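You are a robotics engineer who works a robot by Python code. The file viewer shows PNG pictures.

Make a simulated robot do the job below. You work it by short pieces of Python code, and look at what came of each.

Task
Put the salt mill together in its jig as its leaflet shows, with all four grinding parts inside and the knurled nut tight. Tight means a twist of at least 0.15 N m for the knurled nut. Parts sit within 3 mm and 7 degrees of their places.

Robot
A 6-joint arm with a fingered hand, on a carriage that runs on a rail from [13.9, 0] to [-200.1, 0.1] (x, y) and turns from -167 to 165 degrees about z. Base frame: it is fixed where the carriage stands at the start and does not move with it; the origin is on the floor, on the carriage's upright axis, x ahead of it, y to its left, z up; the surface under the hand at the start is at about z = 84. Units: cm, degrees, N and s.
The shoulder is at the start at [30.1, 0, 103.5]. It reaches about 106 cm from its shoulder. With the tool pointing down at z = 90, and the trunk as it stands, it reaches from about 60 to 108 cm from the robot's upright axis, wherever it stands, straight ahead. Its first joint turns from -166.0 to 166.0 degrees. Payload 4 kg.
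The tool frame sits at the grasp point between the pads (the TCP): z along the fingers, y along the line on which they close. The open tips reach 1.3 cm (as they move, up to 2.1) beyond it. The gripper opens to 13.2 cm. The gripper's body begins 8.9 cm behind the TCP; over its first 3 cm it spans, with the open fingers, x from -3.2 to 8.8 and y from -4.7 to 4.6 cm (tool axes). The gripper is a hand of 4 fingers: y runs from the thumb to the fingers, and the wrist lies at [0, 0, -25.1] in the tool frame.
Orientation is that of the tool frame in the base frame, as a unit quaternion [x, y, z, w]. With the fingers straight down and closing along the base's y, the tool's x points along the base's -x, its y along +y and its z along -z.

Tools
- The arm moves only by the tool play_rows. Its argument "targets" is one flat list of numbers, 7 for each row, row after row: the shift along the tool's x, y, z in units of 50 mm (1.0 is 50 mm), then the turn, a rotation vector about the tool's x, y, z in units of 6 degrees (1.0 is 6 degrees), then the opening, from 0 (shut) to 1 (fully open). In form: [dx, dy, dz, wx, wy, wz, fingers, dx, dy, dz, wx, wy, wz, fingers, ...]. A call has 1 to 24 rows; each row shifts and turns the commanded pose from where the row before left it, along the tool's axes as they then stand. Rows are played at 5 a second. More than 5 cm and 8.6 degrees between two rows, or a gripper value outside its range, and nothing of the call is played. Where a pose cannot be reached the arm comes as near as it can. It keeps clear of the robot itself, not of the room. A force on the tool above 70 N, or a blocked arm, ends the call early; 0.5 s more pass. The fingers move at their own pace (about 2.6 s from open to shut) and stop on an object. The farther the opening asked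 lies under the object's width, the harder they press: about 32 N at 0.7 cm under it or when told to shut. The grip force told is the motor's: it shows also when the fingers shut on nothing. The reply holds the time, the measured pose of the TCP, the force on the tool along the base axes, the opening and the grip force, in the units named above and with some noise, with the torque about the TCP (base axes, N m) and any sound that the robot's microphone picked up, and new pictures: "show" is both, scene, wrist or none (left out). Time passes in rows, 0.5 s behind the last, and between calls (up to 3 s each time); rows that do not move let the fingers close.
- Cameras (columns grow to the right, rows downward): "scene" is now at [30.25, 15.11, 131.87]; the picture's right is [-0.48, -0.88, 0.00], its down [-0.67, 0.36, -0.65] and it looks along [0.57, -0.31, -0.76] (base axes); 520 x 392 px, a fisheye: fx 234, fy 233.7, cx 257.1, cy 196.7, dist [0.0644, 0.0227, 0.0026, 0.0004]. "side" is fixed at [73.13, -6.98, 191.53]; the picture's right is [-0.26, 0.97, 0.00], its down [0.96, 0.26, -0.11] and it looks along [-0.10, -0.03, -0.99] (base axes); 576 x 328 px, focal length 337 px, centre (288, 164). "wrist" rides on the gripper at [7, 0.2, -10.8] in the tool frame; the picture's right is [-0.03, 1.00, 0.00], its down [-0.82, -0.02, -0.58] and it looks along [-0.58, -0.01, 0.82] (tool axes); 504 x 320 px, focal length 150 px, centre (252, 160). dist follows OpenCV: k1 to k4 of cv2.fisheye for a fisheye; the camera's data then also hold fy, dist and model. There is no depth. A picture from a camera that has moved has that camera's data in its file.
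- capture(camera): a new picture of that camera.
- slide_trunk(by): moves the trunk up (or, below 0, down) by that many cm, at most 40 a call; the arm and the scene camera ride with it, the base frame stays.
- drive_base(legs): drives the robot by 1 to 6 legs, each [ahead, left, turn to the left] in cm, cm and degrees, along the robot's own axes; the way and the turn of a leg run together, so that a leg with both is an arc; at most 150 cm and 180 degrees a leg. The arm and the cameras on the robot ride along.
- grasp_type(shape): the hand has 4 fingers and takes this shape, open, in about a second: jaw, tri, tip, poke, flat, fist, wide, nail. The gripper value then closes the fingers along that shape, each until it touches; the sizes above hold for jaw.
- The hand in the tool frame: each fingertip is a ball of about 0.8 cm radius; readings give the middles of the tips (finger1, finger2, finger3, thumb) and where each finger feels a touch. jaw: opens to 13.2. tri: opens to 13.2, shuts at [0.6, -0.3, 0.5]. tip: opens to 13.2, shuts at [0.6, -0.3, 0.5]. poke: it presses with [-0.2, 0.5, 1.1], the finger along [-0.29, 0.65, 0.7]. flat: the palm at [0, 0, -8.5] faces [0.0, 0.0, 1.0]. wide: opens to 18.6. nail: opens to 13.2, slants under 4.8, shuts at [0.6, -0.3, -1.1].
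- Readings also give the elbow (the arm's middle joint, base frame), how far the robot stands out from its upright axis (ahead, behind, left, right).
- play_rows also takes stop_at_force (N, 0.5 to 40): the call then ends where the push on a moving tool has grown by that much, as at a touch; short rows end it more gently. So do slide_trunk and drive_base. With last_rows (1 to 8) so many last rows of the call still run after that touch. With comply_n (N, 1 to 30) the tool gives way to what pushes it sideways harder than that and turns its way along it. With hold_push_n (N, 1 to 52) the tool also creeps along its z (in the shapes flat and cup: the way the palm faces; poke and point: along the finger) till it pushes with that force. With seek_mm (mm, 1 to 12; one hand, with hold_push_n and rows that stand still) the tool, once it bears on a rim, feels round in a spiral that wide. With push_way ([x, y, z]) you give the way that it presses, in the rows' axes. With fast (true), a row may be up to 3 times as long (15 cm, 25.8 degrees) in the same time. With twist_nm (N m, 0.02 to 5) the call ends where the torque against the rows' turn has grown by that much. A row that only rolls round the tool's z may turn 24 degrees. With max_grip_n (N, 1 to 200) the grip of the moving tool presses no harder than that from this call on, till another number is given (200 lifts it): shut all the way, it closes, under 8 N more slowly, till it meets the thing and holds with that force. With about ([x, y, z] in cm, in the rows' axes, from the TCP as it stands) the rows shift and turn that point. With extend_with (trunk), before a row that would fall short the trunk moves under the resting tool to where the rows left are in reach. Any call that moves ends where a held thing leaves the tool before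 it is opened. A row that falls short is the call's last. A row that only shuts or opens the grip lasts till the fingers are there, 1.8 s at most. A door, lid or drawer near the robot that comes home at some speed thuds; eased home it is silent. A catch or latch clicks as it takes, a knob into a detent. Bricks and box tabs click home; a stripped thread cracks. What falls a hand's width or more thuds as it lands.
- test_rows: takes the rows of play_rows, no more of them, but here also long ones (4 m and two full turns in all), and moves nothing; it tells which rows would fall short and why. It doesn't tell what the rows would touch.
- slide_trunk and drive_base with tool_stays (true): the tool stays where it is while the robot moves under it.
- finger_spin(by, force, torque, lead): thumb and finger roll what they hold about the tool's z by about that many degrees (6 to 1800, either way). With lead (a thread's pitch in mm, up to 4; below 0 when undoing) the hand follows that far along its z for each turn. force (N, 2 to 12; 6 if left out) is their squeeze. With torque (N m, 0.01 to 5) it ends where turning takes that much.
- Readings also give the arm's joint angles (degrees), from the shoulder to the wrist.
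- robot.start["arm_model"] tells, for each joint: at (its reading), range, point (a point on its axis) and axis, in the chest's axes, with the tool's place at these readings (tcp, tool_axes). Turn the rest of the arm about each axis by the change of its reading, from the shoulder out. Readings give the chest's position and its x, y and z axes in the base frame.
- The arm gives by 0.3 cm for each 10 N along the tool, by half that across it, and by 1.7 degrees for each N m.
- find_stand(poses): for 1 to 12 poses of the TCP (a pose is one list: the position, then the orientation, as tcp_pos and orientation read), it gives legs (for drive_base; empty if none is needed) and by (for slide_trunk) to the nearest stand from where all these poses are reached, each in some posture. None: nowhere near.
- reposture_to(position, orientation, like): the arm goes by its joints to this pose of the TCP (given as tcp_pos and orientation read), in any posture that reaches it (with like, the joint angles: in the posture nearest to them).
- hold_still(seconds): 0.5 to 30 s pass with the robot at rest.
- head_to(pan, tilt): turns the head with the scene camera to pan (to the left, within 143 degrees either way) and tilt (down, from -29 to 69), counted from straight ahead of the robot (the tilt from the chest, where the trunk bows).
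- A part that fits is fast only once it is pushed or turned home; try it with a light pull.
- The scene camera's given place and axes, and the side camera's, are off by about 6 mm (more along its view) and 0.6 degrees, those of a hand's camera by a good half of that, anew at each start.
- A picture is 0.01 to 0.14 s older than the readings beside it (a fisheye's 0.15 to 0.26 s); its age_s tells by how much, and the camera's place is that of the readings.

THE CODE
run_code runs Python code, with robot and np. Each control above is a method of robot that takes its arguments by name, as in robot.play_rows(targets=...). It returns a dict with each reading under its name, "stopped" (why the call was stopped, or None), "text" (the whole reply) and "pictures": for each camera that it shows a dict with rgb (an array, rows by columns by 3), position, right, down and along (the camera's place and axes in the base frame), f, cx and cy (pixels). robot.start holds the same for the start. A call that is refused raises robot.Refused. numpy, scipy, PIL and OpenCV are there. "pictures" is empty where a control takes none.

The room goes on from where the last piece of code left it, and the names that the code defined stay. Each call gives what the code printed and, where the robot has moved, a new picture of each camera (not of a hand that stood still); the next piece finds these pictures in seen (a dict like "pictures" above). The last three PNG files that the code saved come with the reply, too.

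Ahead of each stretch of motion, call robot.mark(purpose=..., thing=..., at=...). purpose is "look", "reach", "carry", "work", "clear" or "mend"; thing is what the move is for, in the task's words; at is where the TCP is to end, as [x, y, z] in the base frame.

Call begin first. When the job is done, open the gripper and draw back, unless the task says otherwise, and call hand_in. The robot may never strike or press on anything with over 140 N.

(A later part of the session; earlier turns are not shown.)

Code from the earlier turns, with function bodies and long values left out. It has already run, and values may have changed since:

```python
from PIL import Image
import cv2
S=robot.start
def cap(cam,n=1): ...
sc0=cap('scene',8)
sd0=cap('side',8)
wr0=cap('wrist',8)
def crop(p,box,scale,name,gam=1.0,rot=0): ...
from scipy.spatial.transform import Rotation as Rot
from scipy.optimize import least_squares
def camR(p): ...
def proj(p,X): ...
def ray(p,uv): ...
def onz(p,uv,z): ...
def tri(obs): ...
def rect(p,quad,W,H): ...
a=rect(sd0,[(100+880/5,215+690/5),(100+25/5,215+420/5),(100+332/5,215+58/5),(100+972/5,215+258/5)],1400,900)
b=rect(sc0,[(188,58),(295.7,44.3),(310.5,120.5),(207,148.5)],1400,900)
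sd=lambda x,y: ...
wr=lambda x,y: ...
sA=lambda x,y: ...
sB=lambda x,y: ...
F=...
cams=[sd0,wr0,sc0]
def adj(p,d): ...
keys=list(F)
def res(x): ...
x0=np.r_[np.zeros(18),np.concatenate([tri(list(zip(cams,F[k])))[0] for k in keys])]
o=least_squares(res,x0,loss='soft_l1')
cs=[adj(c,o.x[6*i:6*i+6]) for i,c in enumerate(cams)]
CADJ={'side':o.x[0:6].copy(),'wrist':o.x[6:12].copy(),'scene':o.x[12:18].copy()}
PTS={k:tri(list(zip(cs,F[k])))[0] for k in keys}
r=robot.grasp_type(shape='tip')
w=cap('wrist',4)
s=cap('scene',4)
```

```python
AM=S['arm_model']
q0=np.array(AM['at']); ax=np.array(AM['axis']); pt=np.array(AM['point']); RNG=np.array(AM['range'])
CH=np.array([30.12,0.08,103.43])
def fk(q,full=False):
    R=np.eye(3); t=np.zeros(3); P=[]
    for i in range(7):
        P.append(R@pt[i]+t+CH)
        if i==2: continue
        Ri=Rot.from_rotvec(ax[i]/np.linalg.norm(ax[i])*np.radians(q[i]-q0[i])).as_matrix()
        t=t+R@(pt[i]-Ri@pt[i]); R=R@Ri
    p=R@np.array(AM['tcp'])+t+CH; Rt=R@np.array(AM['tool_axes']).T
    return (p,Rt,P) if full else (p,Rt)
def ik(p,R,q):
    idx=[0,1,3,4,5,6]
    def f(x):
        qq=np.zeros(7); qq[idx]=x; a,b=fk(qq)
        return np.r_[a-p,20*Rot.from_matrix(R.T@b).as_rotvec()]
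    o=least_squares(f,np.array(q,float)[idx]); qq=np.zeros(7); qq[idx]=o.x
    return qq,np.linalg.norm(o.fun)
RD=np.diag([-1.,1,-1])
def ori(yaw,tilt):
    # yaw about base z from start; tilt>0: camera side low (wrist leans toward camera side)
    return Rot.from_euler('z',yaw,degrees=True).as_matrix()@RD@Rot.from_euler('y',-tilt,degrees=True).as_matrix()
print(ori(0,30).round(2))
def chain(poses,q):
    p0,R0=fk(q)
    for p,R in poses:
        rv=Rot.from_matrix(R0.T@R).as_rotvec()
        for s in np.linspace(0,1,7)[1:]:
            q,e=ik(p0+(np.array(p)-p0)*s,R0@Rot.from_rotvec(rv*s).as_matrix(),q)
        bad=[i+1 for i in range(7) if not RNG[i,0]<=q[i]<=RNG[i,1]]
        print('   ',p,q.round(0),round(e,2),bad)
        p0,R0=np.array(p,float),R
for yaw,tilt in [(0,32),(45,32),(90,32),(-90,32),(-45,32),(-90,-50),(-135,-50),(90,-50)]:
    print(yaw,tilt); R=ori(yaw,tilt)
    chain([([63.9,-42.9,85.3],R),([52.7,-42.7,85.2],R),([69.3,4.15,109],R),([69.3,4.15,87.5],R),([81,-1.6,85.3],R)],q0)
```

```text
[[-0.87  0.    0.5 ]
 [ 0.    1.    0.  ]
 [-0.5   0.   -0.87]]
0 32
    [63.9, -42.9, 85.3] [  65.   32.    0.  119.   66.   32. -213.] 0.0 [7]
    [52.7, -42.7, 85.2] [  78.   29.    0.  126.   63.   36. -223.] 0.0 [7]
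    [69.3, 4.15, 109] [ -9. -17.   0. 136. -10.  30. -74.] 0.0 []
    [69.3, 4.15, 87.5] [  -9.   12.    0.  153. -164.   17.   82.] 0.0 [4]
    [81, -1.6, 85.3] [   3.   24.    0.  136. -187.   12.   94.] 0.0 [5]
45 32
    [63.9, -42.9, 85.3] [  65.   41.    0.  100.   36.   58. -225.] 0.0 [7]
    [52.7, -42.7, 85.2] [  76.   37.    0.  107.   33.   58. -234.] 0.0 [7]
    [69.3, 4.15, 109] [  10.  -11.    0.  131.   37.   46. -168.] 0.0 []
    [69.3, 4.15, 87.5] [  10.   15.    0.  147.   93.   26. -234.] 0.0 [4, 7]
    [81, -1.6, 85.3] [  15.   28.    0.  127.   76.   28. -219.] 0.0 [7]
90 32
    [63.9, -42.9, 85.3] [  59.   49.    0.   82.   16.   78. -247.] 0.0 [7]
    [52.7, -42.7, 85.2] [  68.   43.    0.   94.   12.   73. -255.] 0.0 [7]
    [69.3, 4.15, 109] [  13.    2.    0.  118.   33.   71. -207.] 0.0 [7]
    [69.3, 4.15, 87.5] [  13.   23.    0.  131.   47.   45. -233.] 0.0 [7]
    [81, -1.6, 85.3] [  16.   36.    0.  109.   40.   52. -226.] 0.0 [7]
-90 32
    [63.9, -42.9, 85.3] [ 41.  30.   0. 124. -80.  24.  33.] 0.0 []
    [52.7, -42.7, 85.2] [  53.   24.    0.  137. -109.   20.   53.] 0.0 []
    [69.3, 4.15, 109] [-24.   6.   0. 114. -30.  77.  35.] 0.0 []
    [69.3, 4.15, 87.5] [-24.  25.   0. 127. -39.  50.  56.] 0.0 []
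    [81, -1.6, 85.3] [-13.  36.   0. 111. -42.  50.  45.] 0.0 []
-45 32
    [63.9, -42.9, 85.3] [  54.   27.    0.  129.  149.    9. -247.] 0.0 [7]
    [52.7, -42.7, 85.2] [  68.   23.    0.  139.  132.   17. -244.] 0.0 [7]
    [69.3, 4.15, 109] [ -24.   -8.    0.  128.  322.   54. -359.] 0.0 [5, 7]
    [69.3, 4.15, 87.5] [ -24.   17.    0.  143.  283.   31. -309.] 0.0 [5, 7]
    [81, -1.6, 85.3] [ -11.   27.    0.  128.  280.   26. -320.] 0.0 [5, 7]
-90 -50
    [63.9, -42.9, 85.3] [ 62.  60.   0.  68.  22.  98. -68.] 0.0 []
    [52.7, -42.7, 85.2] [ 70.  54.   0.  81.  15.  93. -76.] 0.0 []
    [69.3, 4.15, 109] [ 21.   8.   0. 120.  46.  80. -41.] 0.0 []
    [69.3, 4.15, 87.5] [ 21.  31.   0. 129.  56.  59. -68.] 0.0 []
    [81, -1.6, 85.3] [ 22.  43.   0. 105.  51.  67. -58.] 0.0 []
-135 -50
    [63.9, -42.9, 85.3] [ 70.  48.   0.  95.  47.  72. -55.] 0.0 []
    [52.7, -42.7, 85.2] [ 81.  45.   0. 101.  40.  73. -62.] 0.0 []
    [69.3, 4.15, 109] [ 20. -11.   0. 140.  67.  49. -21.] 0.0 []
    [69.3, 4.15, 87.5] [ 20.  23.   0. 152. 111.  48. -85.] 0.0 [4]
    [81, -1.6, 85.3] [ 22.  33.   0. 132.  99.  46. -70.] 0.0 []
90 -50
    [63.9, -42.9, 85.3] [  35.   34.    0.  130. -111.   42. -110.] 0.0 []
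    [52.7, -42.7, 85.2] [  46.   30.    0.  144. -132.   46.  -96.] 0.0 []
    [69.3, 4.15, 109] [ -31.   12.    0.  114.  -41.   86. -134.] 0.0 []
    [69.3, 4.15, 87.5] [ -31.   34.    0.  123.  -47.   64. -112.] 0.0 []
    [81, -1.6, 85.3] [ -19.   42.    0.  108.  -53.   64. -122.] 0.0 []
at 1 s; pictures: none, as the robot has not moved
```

```python
LAST=r
def pose(r=None):
    r=r or LAST
    return np.array(r['tcp_pos'],float),Rot.from_quat(r['orientation']).as_matrix()
CMD=[np.array([60.92,13.14,115.31]),RD.copy(),1.0]
from scipy.interpolate import PchipInterpolator
def mkrows(way,v=3.0,w=6.0,n=None,ease=True):
    # way: list of (p,R,g); smooth path from CMD through all
    Ps=[CMD[0]]+[np.array(a[0],float) for a in way]; Rs=[CMD[1]]+[a[1] for a in way]; G=[CMD[2]]+[a[2] for a in way]
    seg=[max(np.linalg.norm(Ps[i+1]-Ps[i])/v,np.degrees(Rot.from_matrix(Rs[i].T@Rs[i+1]).magnitude())/w,1e-3) for i in range(len(way))]
    T=np.r_[0,np.cumsum(seg)]
    if n is None: n=max(1,int(np.ceil(T[-1]))+(2 if ease and T[-1]>1.5 else 0))
    if ease and n>=3:
        sp=np.ones(n); k=min(2,(n-1)//2)
        for i in range(k): sp[i]=sp[-1-i]=(i+1)/(k+1)
        s=np.cumsum(sp)/sp.sum()*T[-1]
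    else: s=np.arange(1,n+1)/n*T[-1]
    s[-1]=T[-1]
    from scipy.spatial.transform import Slerp
    Pi=PchipInterpolator(T,np.array(Ps))(s); Ri=Slerp(T,Rot.from_matrix(np.array(Rs)))(s).as_matrix(); Gi=np.interp(s,T,G)
    rows=[];p,R=CMD[0],CMD[1]
    for a,b,g in zip(Pi,Ri,Gi):
        rows.append(np.r_[R.T@(a-p)/5,np.degrees(Rot.from_matrix(R.T@b).as_rotvec())/6,np.clip(g,0,1)]); p,R=a,b
    return np.array(rows),Pi,Ri,Gi
def brief(r):
    print({k:r[k] for k in r if k in('stopped','time','tcp_pos','contact_force','torque','width','grasp_force','fingertips','joint angles')})
    known=('time','tcp_pos','orientation','contact_force','torque','width','grasp_force','shape','fingertips','joint angles','elbow','trunk travel','robot x','stands out','chest','head pan')
    for l in r['text'].split('\n'):
        if not l.startswith(known): print('   >',l)
def go(way,v=3.0,w=6.0,n=None,ease=True,still=0,quiet=False,**kw):
    global LAST
    rows,Pi,Ri,Gi=mkrows(way,v,w,n,ease)
    if still: rows=np.vstack([rows,np.tile(np.r_[np.zeros(6),Gi[-1]],(still,1))])
    assert len(rows)<=24,len(rows)
    r=robot.play_rows(targets=[float(x) for x in rows.ravel()],**kw); LAST=r
    CMD[:]=[Pi[-1],Ri[-1],float(Gi[-1])]
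    p,R=pose(r)
    if not quiet:
        brief(r); print('   err',(p-CMD[0]).round(2),np.degrees(Rot.from_matrix(R@CMD[1].T).as_rotvec()).round(2))
    if r['stopped']: CMD[0],CMD[1]=p,R
    return r
def test(way,v=3.0,w=6.0):
    rows=mkrows(way,v,w)[0]
    print(len(rows),robot.test_rows(targets=[float(x) for x in rows.ravel()])['text'])
r=go([([62.5,-8,114],ori(-15,0),0.35)])
print(r['text'])
```

```text
{'stopped': None, 'time': 3.4, 'tcp_pos': [62.7, -7.95, 114.07], 'contact_force': [0.3, 0.4, 0.1], 'torque': [0.01, 0.0, 0.02], 'width': 4.21, 'grasp_force': 0.1, 'fingertips': [[1.88, 2.61, 0.34], [-1.82, 2.68, 0.39], [-1.85, -2.62, 0.42], [1.8, -2.81, 0.34]], 'joint angles': [13.9, -10.4, 0.0, 116.7, 0.2, 73.8, -89.1]}
   > joints allow a turn about the tool's z of: [260.0, -80.0]
   err [0.2  0.05 0.07] [0.24 0.08 0.07]
time: 3.4
tcp_pos: [62.7, -7.95, 114.07]
orientation: [0.13, 0.992, 0.002, -0.001]
contact_force: [0.3, 0.4, 0.1]
torque: [0.01, 0.0, 0.02]
width: 4.21
grasp_force: 0.1
shape: tip
fingertips: [[1.88, 2.61, 0.34], [-1.82, 2.68, 0.39], [-1.85, -2.62, 0.42], [1.8, -2.81, 0.34]]
joint angles: [13.9, -10.4, 0.0, 116.7, 0.2, 73.8, -89.1]
elbow: [26.57, 0.71, 145.67]
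joints allow a turn about the tool's z of: [260.0, -80.0]
trunk travel left (down, up): [-35.0, 27.8]
robot x, y, heading: [0.05, -0.14, -0.1]
stands out: [67.5, 223.1, 24.5, 23.8]
chest position: [30.12, 0.08, 103.43]
chest axes: [[1.0, 0.0, 0.0], [0.0, 1.0, 0.0], [0.0, 0.0, 1.0]]
head pan, tilt: [-28.5, 49.2]
at 3 s; pictures: scene, wrist, side
```

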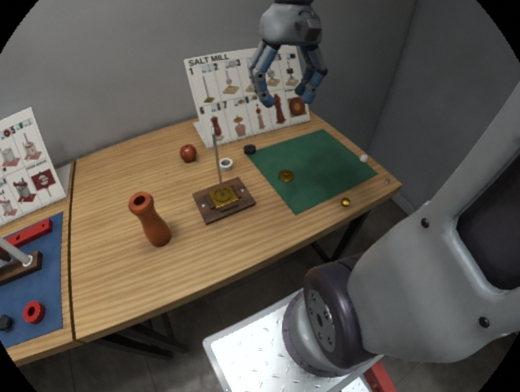

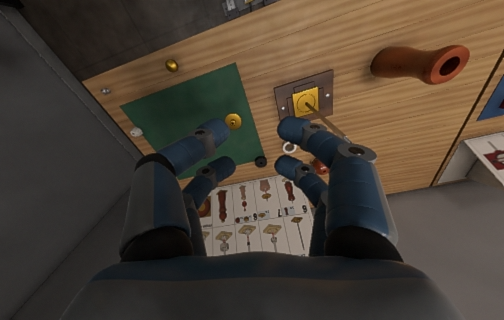

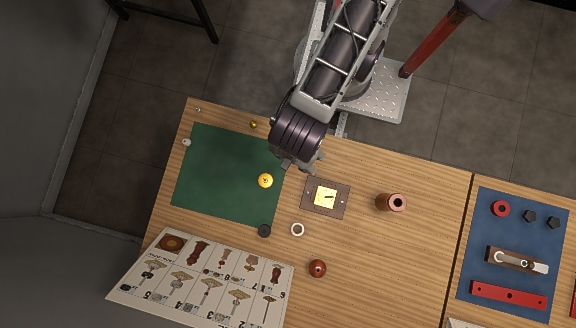

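```python
SD=adj(sd0,CADJ['side']); SC=adj(sc0,CADJ['scene'])
crop(sd0,(0,0,288,328),3,'a.png',0.5)
for uv in [(118,0),(80,130),(45,240)]: print(onz(SD,uv,0).round(1))
print('table corners',onz(SD,(188,97),84).round(1),onz(SD,(141,255),84).round(1))
print('leaflet',onz(SD,(166.4,226.6),84).round(1),onz(SD,(294.4,266.6),84).round(1), tri([(SD,(105,299)),(SC,(295.7,44.3))]))
w1=cap('wrist',6)
crop(w1,(80,40,360,200),5,'b.png',0.8)
crop(sc0,(0,0,520,392),2.5,'c.png',0.5)
print({k:v for k,v in w1.items() if k!='rgb'})
```

```text
[ -15.4 -136.9    0. ]
[  66. -133.    0.]
[ 130.3 -131.5    0. ]
table corners [ 49.4 -47.2  84. ] [101.6 -46.5  84. ]
leaflet [ 91.2 -41.5  84. ] [92.4  0.6 84. ] (array([106.26569114, -41.81626693, 110.44954303]), [array([-0.3, -0.3]), array([-0.3,  0. ])])
{'position': array([ 55.92,  -6.08, 124.88]), 'right': array([0.2827, 0.9592, 0.003 ]), 'down': array([ 0.7831, -0.2326,  0.5767]), 'along': array([ 0.5539, -0.1606, -0.817 ]), 'f': 149.6, 'cx': 252.0, 'cy': 160.0, 'age_s': 0.04}
at 3 s; pictures: a.png, b.png, c.png
```

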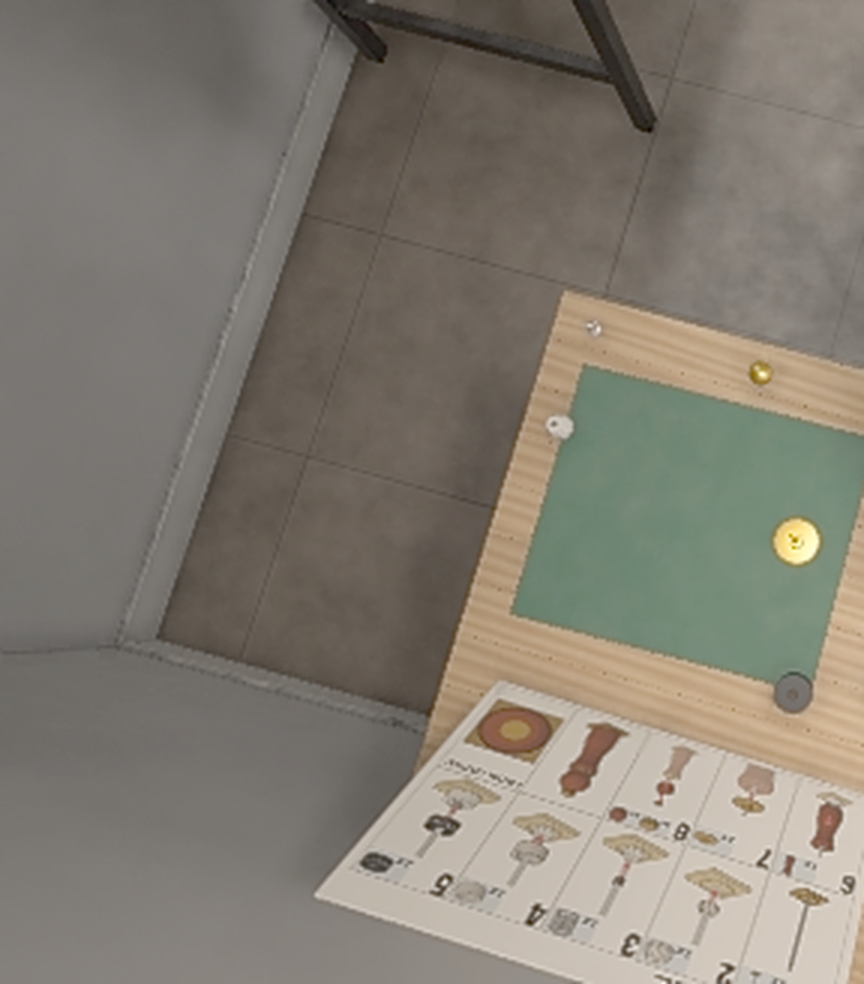

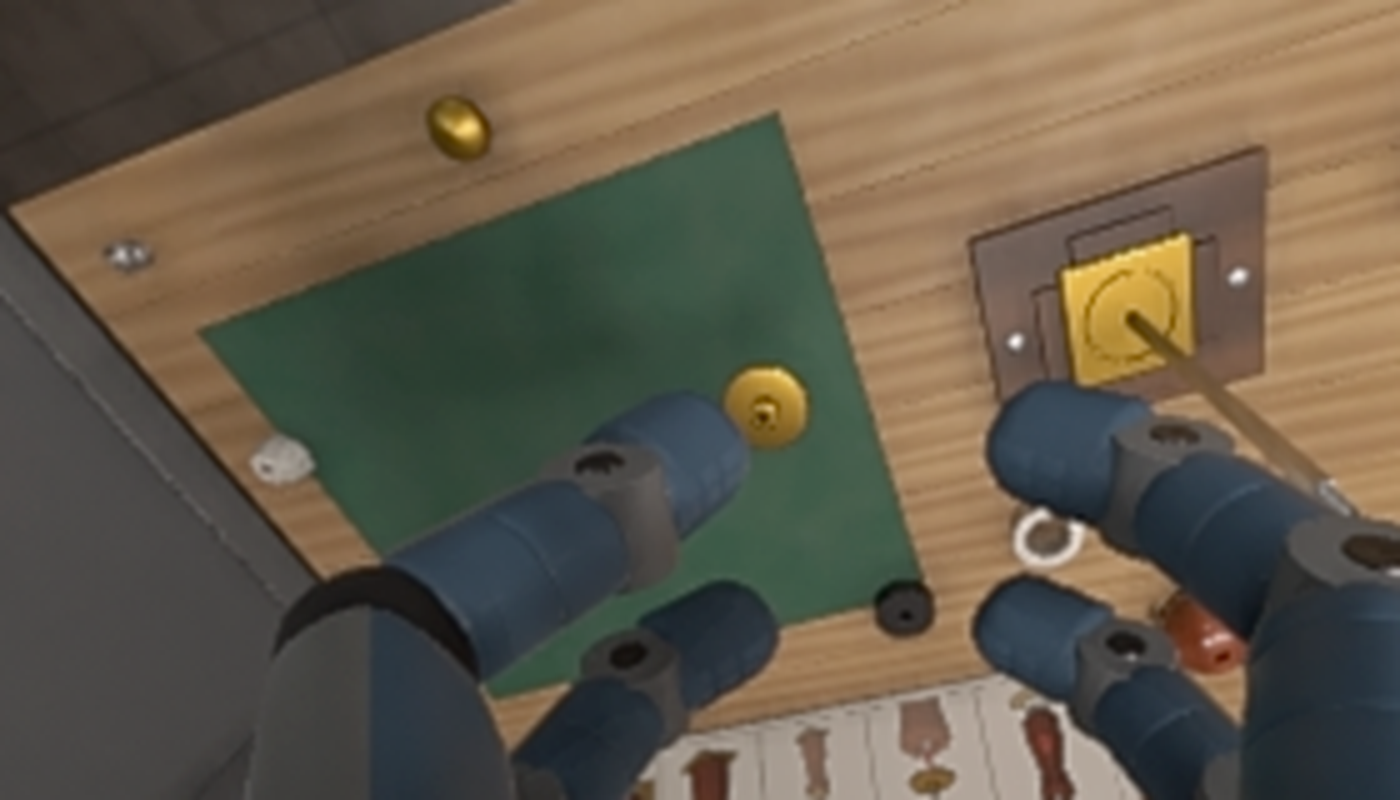

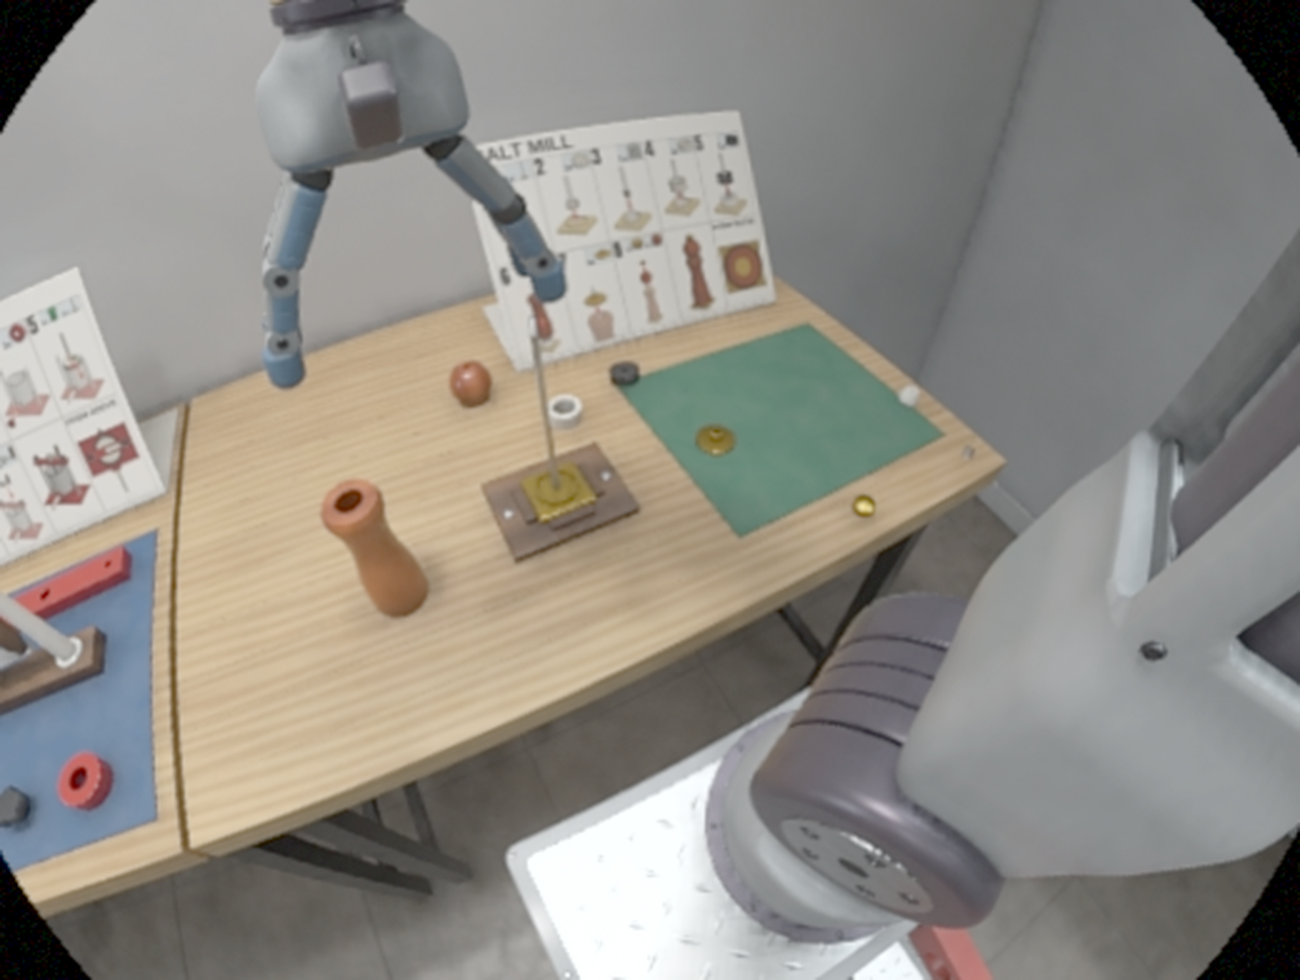

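```python
RB=ori(-90,-55); PB=np.array([-1.8,0,0.45])
def at(p,R,off): return np.array(p,float)-R@off
way=[(at([63.9,-42.9,93],RB,PB),RB,0.15)]
test(way)
r=go(way,still=1)
w2=cap('wrist',6)
crop(w2,(152,60,352,220),6,'a.png',0.9)
```

```text
18 every row is in reach
fingertips at the last pose, as now bent (base frame): [[66.6, -40.8, 96.0], [66.6, -42.9, 93.0], [61.4, -42.9, 93.0], [61.2, -40.8, 96.0]]
{'stopped': None, 'time': 7.5, 'tcp_pos': [63.85, -42.25, 94.75], 'contact_force': [0.4, 0.3, 0.6], 'torque': [0.03, 0.01, 0.01], 'width': 2.07, 'grasp_force': 0.1, 'fingertips': [[1.82, 1.87, 0.51], [-1.74, 1.79, 0.47], [-1.81, -1.81, 0.59], [1.74, -1.72, 0.41]], 'joint angles': [61.7, 54.6, 0.0, 65.8, 24.3, 109.2, -64.4]}
   > joints allow a turn about the tool's z of: [230.0, -100.0]
   err [-0.05 -0.01  0.02] [-0.28 -0.07  0.14]
at 7 s; pictures: scene, wrist, side, a.png
```

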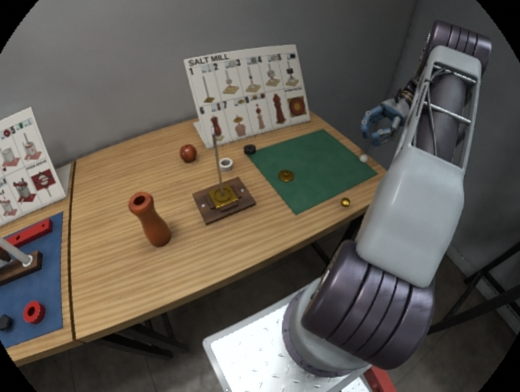

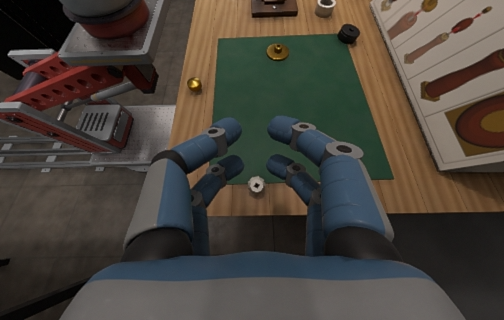

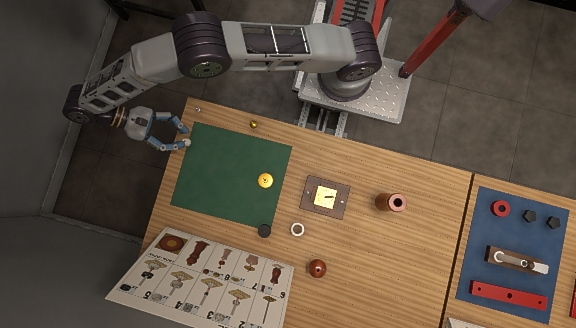

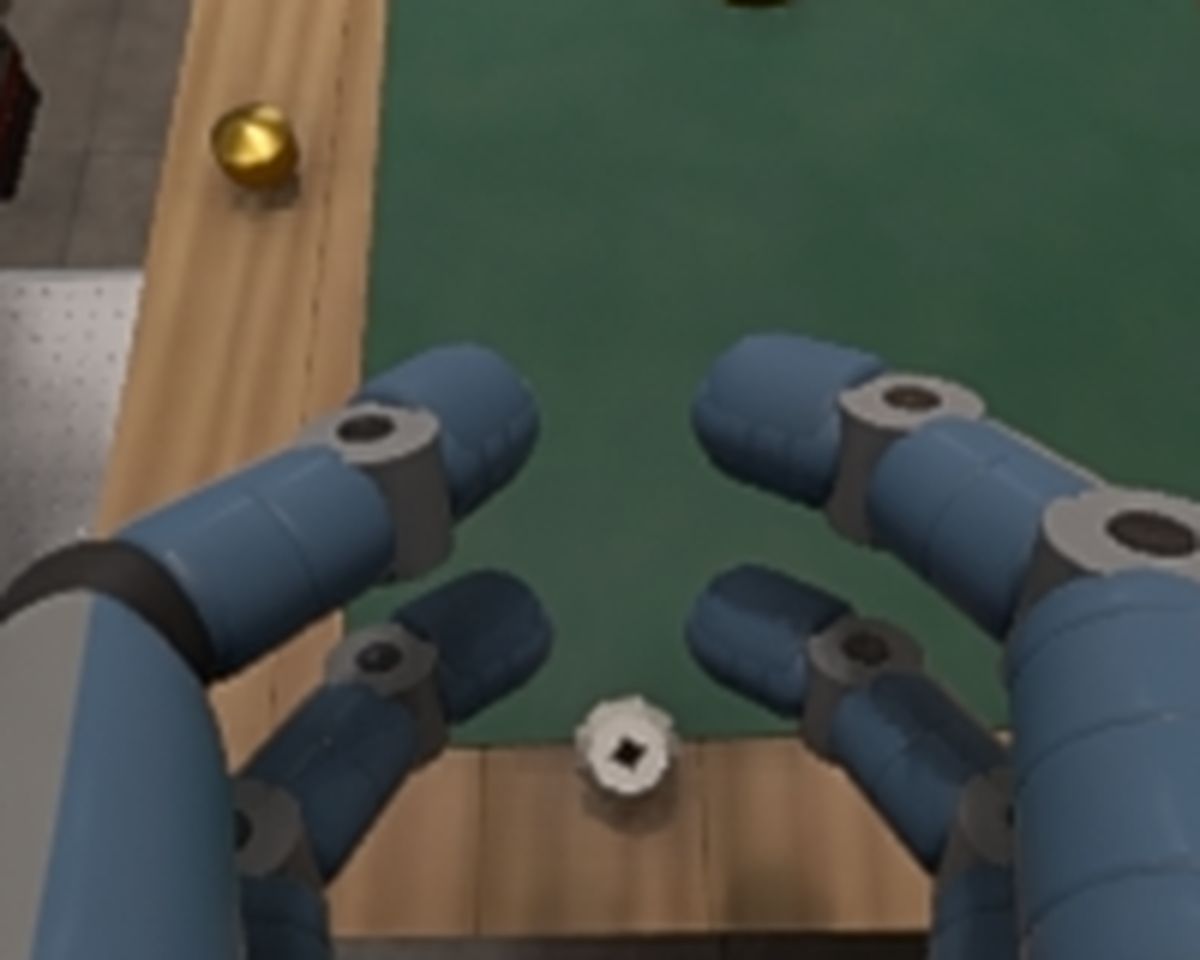

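```python
def ortho(p,c,half,z,N=600,gam=1.0):
    # top view, image right = -y ... use x up (robot's view), y left
    t=(np.arange(N)+.5)/N*2*half-half
    U,V=np.meshgrid(t,t)
    X=np.stack([c[0]-V,c[1]-U,np.full_like(U,z)],-1).reshape(-1,3)
    uv=proj(p,X).reshape(N,N,2).astype(np.float32)-0.5
    a=cv2.remap(p['rgb'],uv[...,0],uv[...,1],cv2.INTER_CUBIC)
    return (255*(a/255.)**gam).astype(np.uint8)
W2=adj(w2,CADJ['wrist']); W1=adj(w1,CADJ['wrist']); W0=adj(wr0,CADJ['wrist'])
Image.fromarray(np.hstack([ortho(W2,(63.9,-42.9),2,86),ortho(W1,(63.9,-42.9),2,86)])).save('a.png')
Image.fromarray(np.hstack([ortho(W0,(69.26,4.17),5,86.3),ortho(W1,(69.26,4.17),5,86.3)])).save('b.png')
crop(w2,(244,172,270,198),36,'c.png')
print(w2['rgb'][180:191,251:263,1])
```

```text
[[145 146 153 158 161 160 160 157 157 135 125 126]
 [145 154 158 159 161 160 162 158 159 157 141 123]
 [154 158 159 162 146 136 163 164 161 158 155 130]
 [157 159 163 164  93  57  99 151 161 159 157 143]
 [156 158 162 137  55   6  29  62  98 155 156 138]
 [158 159 144  72  14  12   8  28  98 156 159 155]
 [161 156 120  69  27  10  18  76 146 158 159 160]
 [156 160 158 148  98  61  57 132 158 155 160 158]
 [133 159 159 160 159 147 111 152 154 156 154  92]
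 [ 99 158 162 158 158 158 154 156 154 156 130  63]
 [ 64 122 160 159 159 160 159 156 156 143  79  48]]
at 7 s; pictures: a.png, b.png, c.png
```

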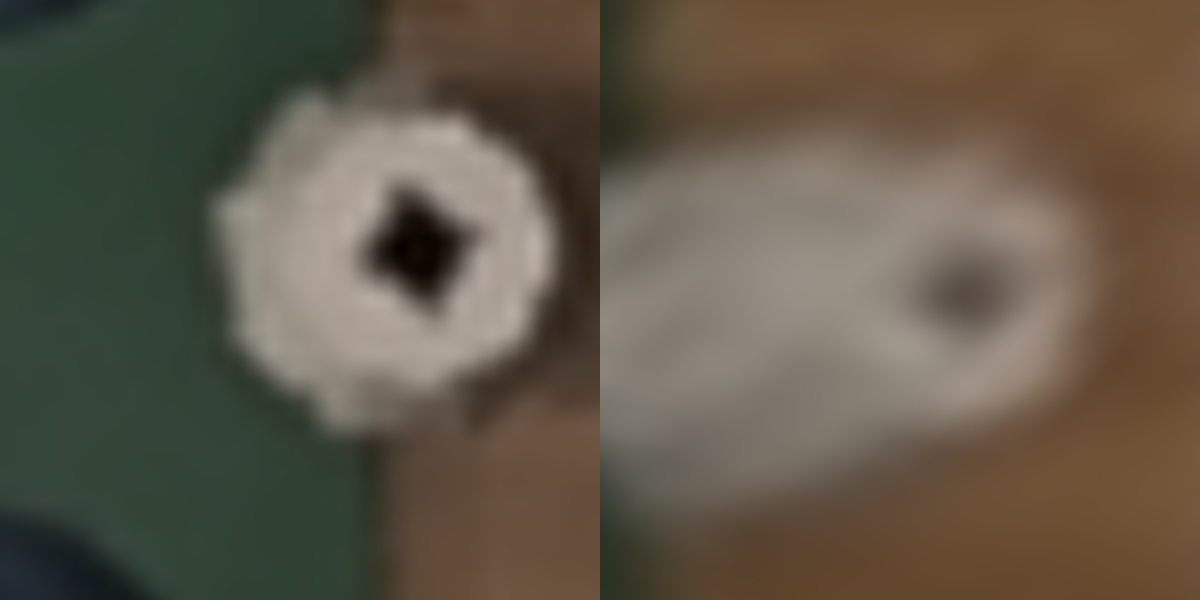

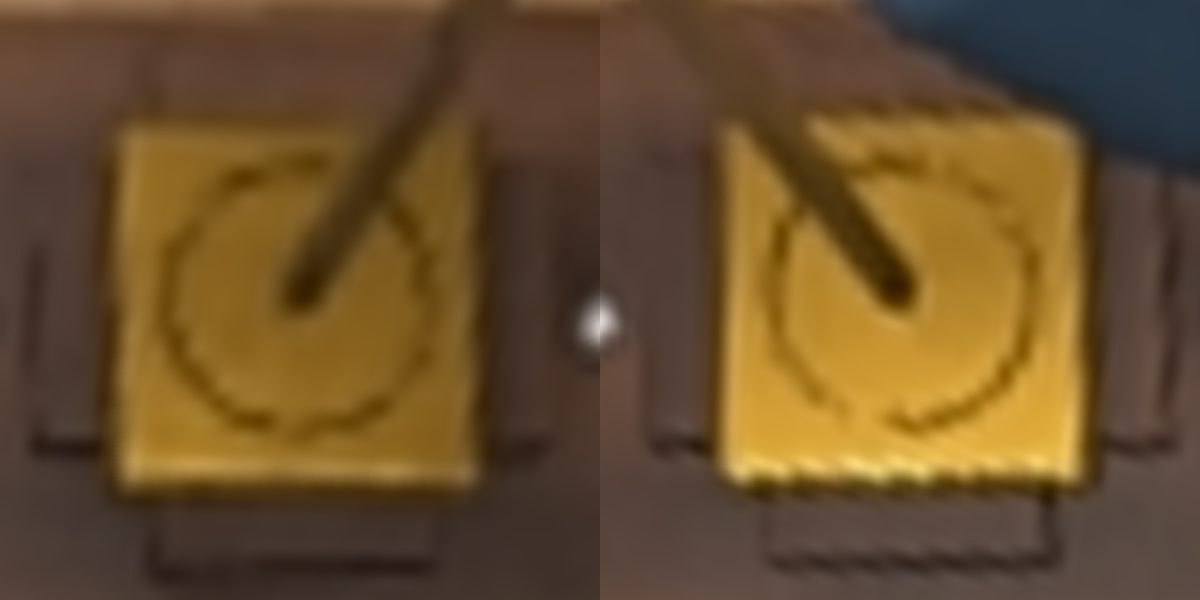

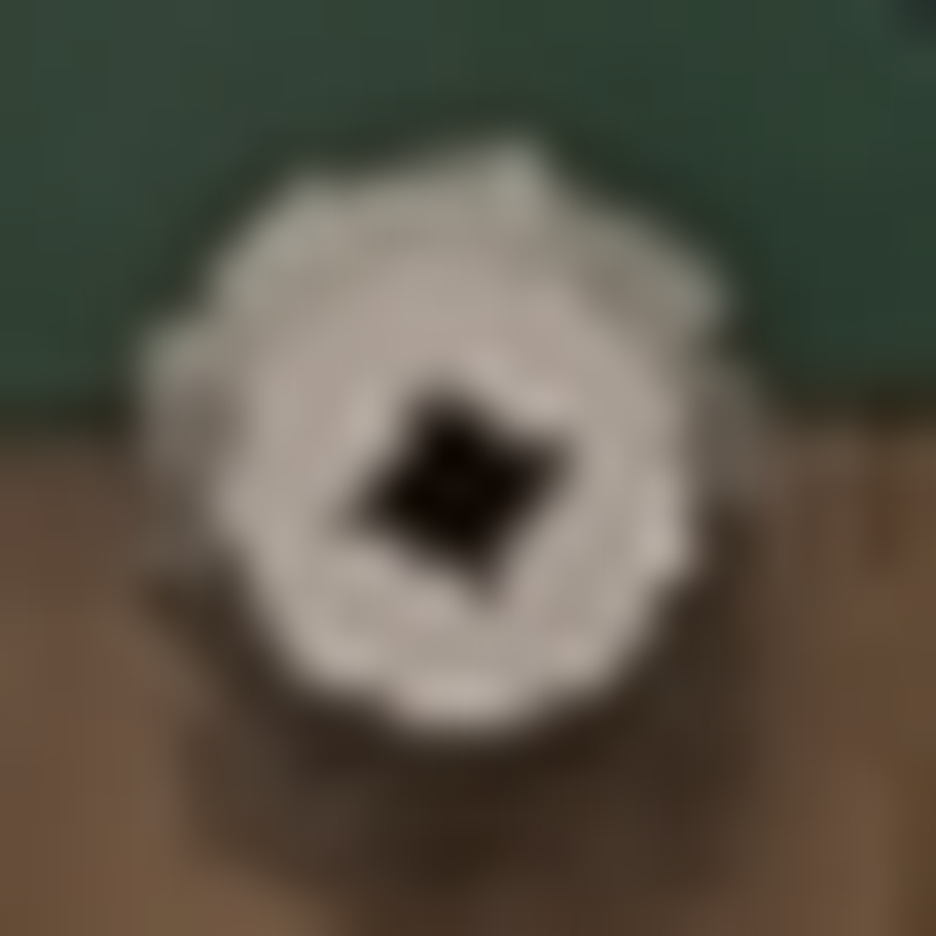

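```python
from scipy.ndimage import map_coordinates, gaussian_filter
def samp(img,uv): return map_coordinates(img,[uv[...,1]-.5,uv[...,0]-.5],order=1,mode='nearest')
def matedges(p,P,corners):
    # subpixel points on the mat's edges: returns list of (edge index, uv)
    a=p['rgb'].astype(float); out=[]; H,Wd=a.shape[:2]
    Y=a@np.array([.299,.587,.114]); Cc=(a[...,0]-a[...,1])/(a.sum(2)+1)
    for e in range(4):
        A,B=corners[e],corners[(e+1)%4]; cen=np.mean(corners,0)
        for s in np.linspace(.03,.97,40):
            X=A+(B-A)*s
            if (X-P['position'])@P['along']<3: continue
            u=proj(P,X)[0]; t=proj(P,X+(B-A)*.01)[0]-u; t/=np.linalg.norm(t); n=np.array([-t[1],t[0]])
            if (proj(P,X+(cen-X)*.02)[0]-u)@n>0: n=-n
            if not(8<u[0]<Wd-8 and 8<u[1]<H-8): continue
            k=np.linspace(-5,5,41); uv=u+k[:,None,None]*n+np.linspace(-2,2,5)[None,:,None]*t
            col=np.stack([samp(a[...,c],uv).mean(1) for c in range(3)],1)
            i,o_=col[:5].mean(0),col[-5:].mean(0)
            if not(i[1]>1.25*i[0] and i[1]>1.1*i[2] and o_[0]>1.2*o_[1] and o_[1]>1.15*o_[2]): continue
            r_=col[:,0]; m=(i[0]+o_[0])/2; j=np.where((r_[:-1]<m)&(r_[1:]>=m))[0]
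            if len(j)!=1: continue
            j=j[0]; out.append((e,u+n*(k[j]+.25*(m-r_[j])/(r_[j+1]-r_[j]))))
    return out
MC=np.array([PTS['m1'],PTS['m2'],PTS['m2']+PTS['m3']-PTS['m1'],PTS['m3']])
VIEWS=[]
def addview(name,cam,p,pts=None,edges=True):
    P=adj(p,CADJ[cam]); e=matedges(p,P,MC) if edges else []
    VIEWS[:]=[v for v in VIEWS if v['name']!=name]
    VIEWS.append(dict(name=name,cam=cam,p=p,edges=e,pts=dict(pts or {}))); print(name,len(e))
addview('sd0','side',sd0,{k:F[k][0] for k in F}); addview('w0','wrist',wr0,{k:F[k][1] for k in F}); addview('sc0','scene',sc0,{k:F[k][2] for k in F})
b1=lambda x,y:(80+x/5,40+y/5)
addview('w1','wrist',w1,{'s1':b1(1015,341),'s2':b1(1238,276),'j1':b1(970,242),'j2':b1(1266,148),'foot':b1(1133,319),'nut':b1(459,128),'spring':b1(128,255),'head':b1(1222,657),'ring':b1(1047,538),'conetop':b1(270,466)})
addview('w2','wrist',w2,{'nut':(152+255/6,60+146/6),'conetop':(244+455/36,172+486/36)})
for v in VIEWS:
    for k in('m1','m2','m3'): v['pts'].pop(k,None)
def bundle(show=True,sig=None):
    global MC
    names=sorted({k for v in VIEWS for k in v['pts'] if sum(k in u['pts'] for u in VIEWS)>1})
    for k in names:
        if k not in PTS: PTS[k]=tri([(adj(v['p'],CADJ[v['cam']]),v['pts'][k]) for v in VIEWS if k in v['pts']])[0]
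    cn=['side','wrist','scene']; wv=[v for v in VIEWS if v['cam']=='wrist']; nw=len(wv)
    def unpack(x):
        return {c:x[6*i:6*i+6] for i,c in enumerate(cn)},np.c_[x[18:26].reshape(4,2),np.full(4,x[26])],x[27:27+6*nw].reshape(-1,6),x[27+6*nw:].reshape(-1,3)
    def f(x,rep=False):
        ca,mc,dv,P=unpack(x); r=[]; iw=0
        for v in VIEWS:
            d=ca[v['cam']]
            if v['cam']=='wrist': d=d+dv[iw]; iw+=1
            C=adj(v['p'],d); ks=[k for k in v['pts'] if k in names]; e1=np.zeros((0,2)); e2=np.zeros(0)
            if ks:
                e1=proj(C,P[[names.index(k) for k in ks]])-np.array([v['pts'][k] for k in ks]); r.append(e1.ravel()/.3)
            if v['edges']:
                E=np.array([e for e,_ in v['edges']])
                if 'rays' not in v: v['rays']=np.array([camR(v['p'])@ray(v['p'],u) for _,u in v['edges']])
                D=v['rays']@camR(C); N=np.cross(mc[E]-C['position'],mc[(E+1)%4]-C['position']); N/=np.linalg.norm(N,axis=1)[:,None]
                e2=(D*N).sum(1)*C['f']; r.append(e2/.8)
            if rep: print(v['name'],'edge rms',np.sqrt((e2**2).mean()).round(2) if len(e2) else None,{k:tuple(e.round(1).tolist()) for k,e in zip(ks,e1) if np.abs(e).max()>.35})
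        for c in cn:
            s=.55 if c=='wrist' else 1; r.append(ca[c]/(np.array([.35,.35,.6,.4,.4,.4])*s))
        r.append((dv/np.array([.02,.02,.02,.05,.05,.05])).ravel())
        return np.concatenate(r)
    x0=np.r_[np.concatenate([CADJ[c] for c in cn]),MC[:,:2].ravel(),MC[:,2].mean(),np.zeros(6*nw),np.concatenate([PTS[k] for k in names])]
    o=least_squares(f,x0,loss='soft_l1'); ca,mc,dv,P=unpack(o.x)
    CADJ.update({c:ca[c].copy() for c in cn}); MC=mc
    for k,X in zip(names,P): PTS[k]=X
    if show:
        f(o.x,True); cov=np.linalg.inv(o.jac.T@o.jac)
        for i,c in enumerate(cn): print(c,CADJ[c].round(2),'+-',np.sqrt(np.diag(cov))[6*i:6*i+6].round(2))
        print(MC.round(2)); print({k:PTS[k].round(2).tolist() for k in names})
bundle()
W2=adj(w2,CADJ['wrist']); p_,R_=pose()
print(proj(W2,[p_+R_@np.array(t) for t in [(-1.8,1.0,.5),(-1.8,-1.0,.5),(1.8,1.0,.5),(1.8,-1.0,.5)]]))
for i in range(4):
    q=robot.capture(camera='wrist')['pictures']['wrist']; print(q['position'],q['right'],q['along'])
```

```text
sd0 153
w0 120
sc0 149
w1 113
w2 75
sd0 edge rms 0.24 {'j2': (-0.4, 0.1)}
w0 edge rms 0.12 {'j1': (0.1, 0.4), 'j3': (-0.4, -0.1)}
sc0 edge rms 0.1 {'j2': (-0.6, 0.0), 'j4': (0.5, -0.2), 'spring': (0.5, -0.1)}
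w1 edge rms 0.18 {'foot': (-0.5, -0.3)}
w2 edge rms 0.12 {}
side [ 0.08 -0.12 -0.52  0.14  0.11  0.13] +- [0.3  0.31 0.36 0.18 0.16 0.16]
wrist [-0.07  0.14 -0.03  0.04  0.14 -0.05] +- [0.15 0.13 0.19 0.12 0.1  0.13]
scene [-0.01  0.22  0.3  -0.12  0.02  0.44] +- [0.2  0.19 0.21 0.14 0.15 0.15]
[[ 56.7  -43.31  84.08]
 [ 56.34 -10.12  84.08]
 [ 84.41  -9.8   84.08]
 [ 84.76 -42.91  84.08]]
{'body': [65.97, 22.51, 97.97], 'cone': [64.1, -43.42, 85.01], 'conetop': [64.14, -43.72, 85.6], 'foot': [69.51, 4.0, 86.26], 'head': [91.04, 7.07, 88.95], 'j1': [64.06, -2.86, 84.89], 'j2': [64.0, 10.93, 85.0], 'j3': [74.8, 10.96, 85.0], 'j4': [74.84, -2.9, 84.98], 'nut': [52.86, -24.2, 84.9], 'ring': [81.35, -1.81, 85.82], 's1': [69.44, -1.6, 85.14], 's2': [69.4, 9.61, 85.15], 'spring': [52.82, -43.23, 84.58], 'tip': [69.58, 3.95, 106.59]}
[[264.41393765 163.5309611 ]
 [243.60781468 163.98673592]
 [265.34359814 128.35763862]
 [241.02196755 128.97484322]]
[ 63.95 -47.18 106.69] [ 0.9997 -0.0136 -0.0175] [-0.0119  0.3334 -0.9427]
[ 63.95 -47.18 106.69] [ 0.9997 -0.0136 -0.0175] [-0.0119  0.3334 -0.9427]
[ 63.95 -47.18 106.69] [ 0.9997 -0.0136 -0.0175] [-0.0119  0.3334 -0.9427]
[ 63.95 -47.18 106.69] [ 0.9997 -0.0136 -0.0175] [-0.0119  0.3334 -0.9427]
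at 7 s; pictures: none, as the robot has not moved
```

```python
RC=ori(-124,-55)
robot.mark(purpose='reach',thing='grinding cone',at=at([64.05,-43.5,85.15],RC,PB).round(1).tolist())
r=go([(at([64.05,-43.5,88.3],RC,PB),RC,0.28)],still=1)
w3=cap('wrist',8)
crop(w3,(202,110,302,210),10,'a.png',0.9)
```

```text
{'stopped': None, 'time': 9.4, 'tcp_pos': [64.58, -42.89, 89.97], 'contact_force': [0.0, 0.5, -0.4], 'torque': [0.01, 0.01, -0.03], 'width': 3.7, 'grasp_force': 0.0, 'fingertips': [[1.77, 2.61, 0.5], [-1.76, 2.57, 0.45], [-1.81, -2.62, 0.51], [1.82, -2.62, 0.49]], 'joint angles': [69.0, 49.3, 0.0, 85.5, 42.0, 86.0, -54.3]}
   > joints allow a turn about the tool's z of: [220.0, -110.0]
   err [ 0.16  0.06 -0.06] [0.01 0.19 0.16]
at 9 s; pictures: scene, wrist, side, a.png
```

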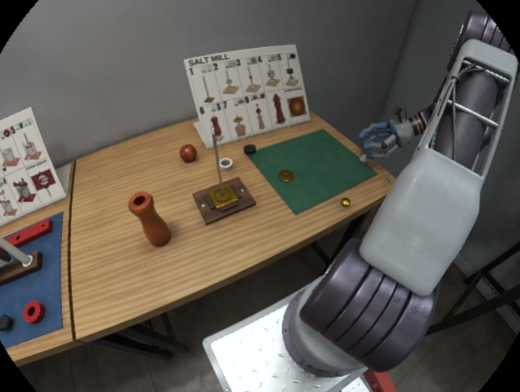

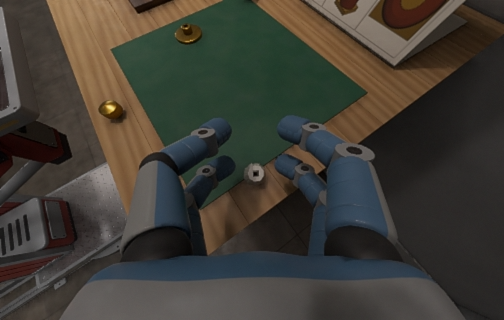

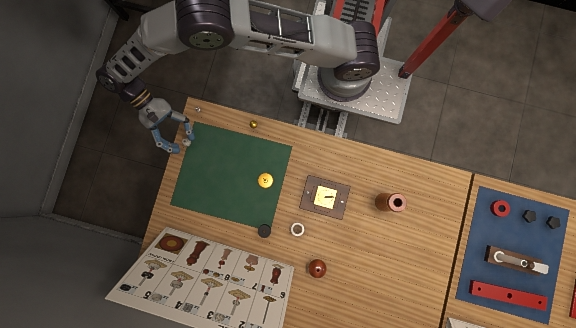

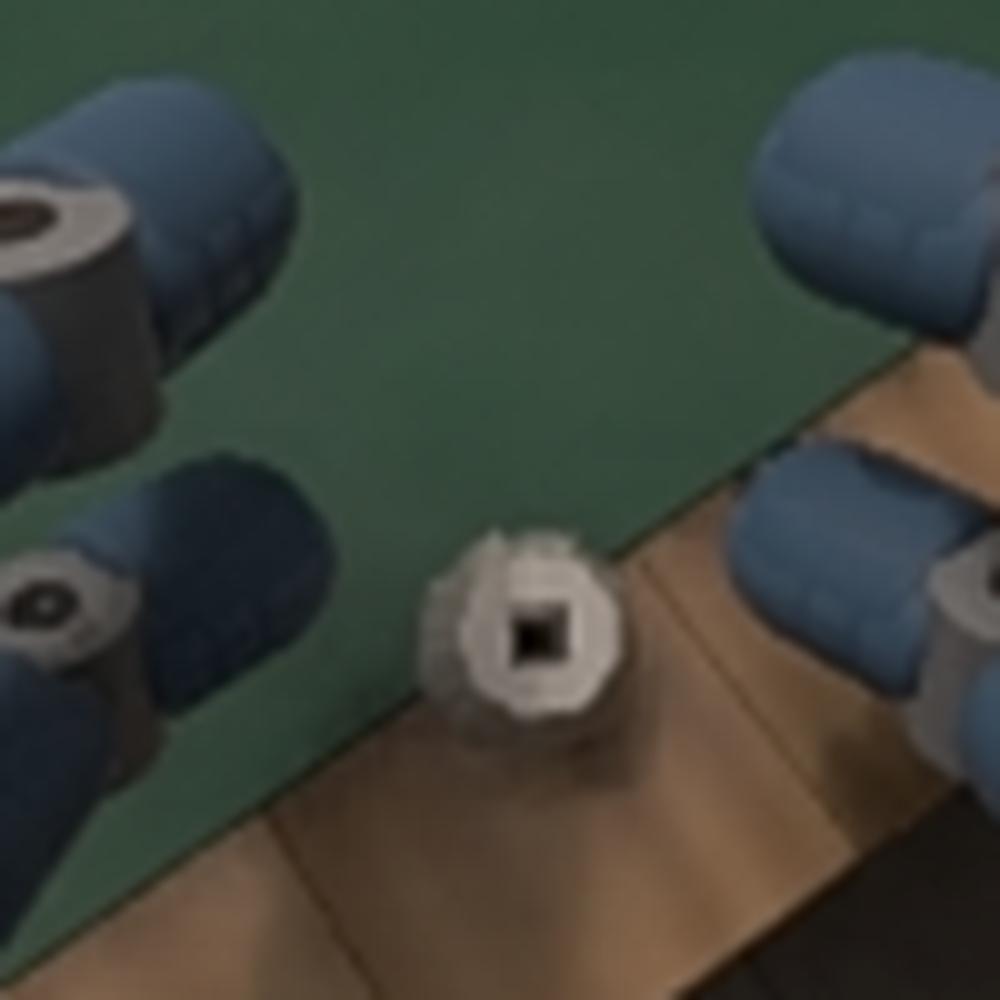

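```python
addview('w3','wrist',w3,{'conetop':(202+54.0,110+63.3)})
sc3=cap('scene',8); sd3=cap('side',8)
addview('sc3','scene',sc3); 
bundle()
def zoom(p,P,X,half,N=400,gam=0.8,pts=None):
    u=proj(P,X)[0]; d=np.linalg.norm(np.array(X)-P['position']); h=half*P['f']/max((np.array(X)-P['position'])@P['along'] if P.get('model')!='fisheye' else d,1)
    t=(np.arange(N)+.5)/N*2*h-h; U,V=np.meshgrid(u[0]+t,u[1]+t)
    a=cv2.remap(p['rgb'],(U-.5).astype(np.float32),(V-.5).astype(np.float32),cv2.INTER_CUBIC)
    a=np.ascontiguousarray((255*(a/255.)**gam).astype(np.uint8))
    if pts is not None:
        for q in (proj(P,pts)-u+h)/(2*h)*N: cv2.circle(a,(int(q[0]),int(q[1])),1,(255,0,0),-1)
    return a
def A(p,cam='wrist'): return adj(p,CADJ[cam])
def sheet(vs,X,half,name,pts=None,N=400,gam=.8,cols=3):
    ims=[zoom(p,A(p,c),X,half,N,gam,pts) for p,c in vs]
    cols=min(cols,len(ims))
    while len(ims)%cols: ims.append(np.zeros_like(ims[0]))
    Image.fromarray(np.vstack([np.hstack(ims[i:i+cols]) for i in range(0,len(ims),cols)])).save(name)
vs=[(wr0,'wrist'),(w1,'wrist'),(w2,'wrist'),(w3,'wrist'),(sc0,'scene'),(sd0,'side')]
sheet(vs,[64.1,-43.4,85],2.4,'a.png',N=440)
```

```text
w3 112
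sc3 147
sd0 edge rms 0.24 {'j2': (-0.4, 0.1)}
w0 edge rms 0.13 {'j1': (0.1, 0.4), 'j3': (-0.4, -0.1)}
sc0 edge rms 0.09 {'j2': (-0.6, 0.1), 'j4': (0.5, -0.2), 'spring': (0.5, -0.1)}
w1 edge rms 0.19 {'foot': (-0.5, -0.3)}
w2 edge rms 0.09 {}
w3 edge rms 0.11 {}
sc3 edge rms 0.1 {}
side [ 0.12 -0.08 -0.67  0.16  0.13  0.18] +- [0.3  0.3  0.27 0.17 0.16 0.13]
wrist [ 0.    0.18 -0.02  0.05  0.13  0.01] +- [0.09 0.08 0.15 0.11 0.08 0.11]
scene [-0.05  0.2   0.27 -0.12  0.04  0.5 ] +- [0.17 0.15 0.18 0.12 0.13 0.13]
[[ 56.78 -43.37  84.06]
 [ 56.4  -10.09  84.06]
 [ 84.5   -9.75  84.06]
 [ 84.9  -42.91  84.06]]
{'body': [66.0, 22.59, 97.97], 'cone': [64.2, -43.44, 84.99], 'conetop': [64.25, -43.72, 85.64], 'foot': [69.56, 4.06, 86.24], 'head': [91.12, 7.15, 88.92], 'j1': [64.12, -2.82, 84.87], 'j2': [64.05, 10.98, 84.97], 'j3': [74.86, 11.02, 84.98], 'j4': [74.91, -2.85, 84.95], 'nut': [52.92, -24.21, 84.87], 'ring': [81.43, -1.76, 85.8], 's1': [69.5, -1.56, 85.12], 's2': [69.45, 9.67, 85.12], 'spring': [52.91, -43.26, 84.56], 'tip': [69.63, 4.02, 106.59]}
at 9 s; pictures: a.png
```

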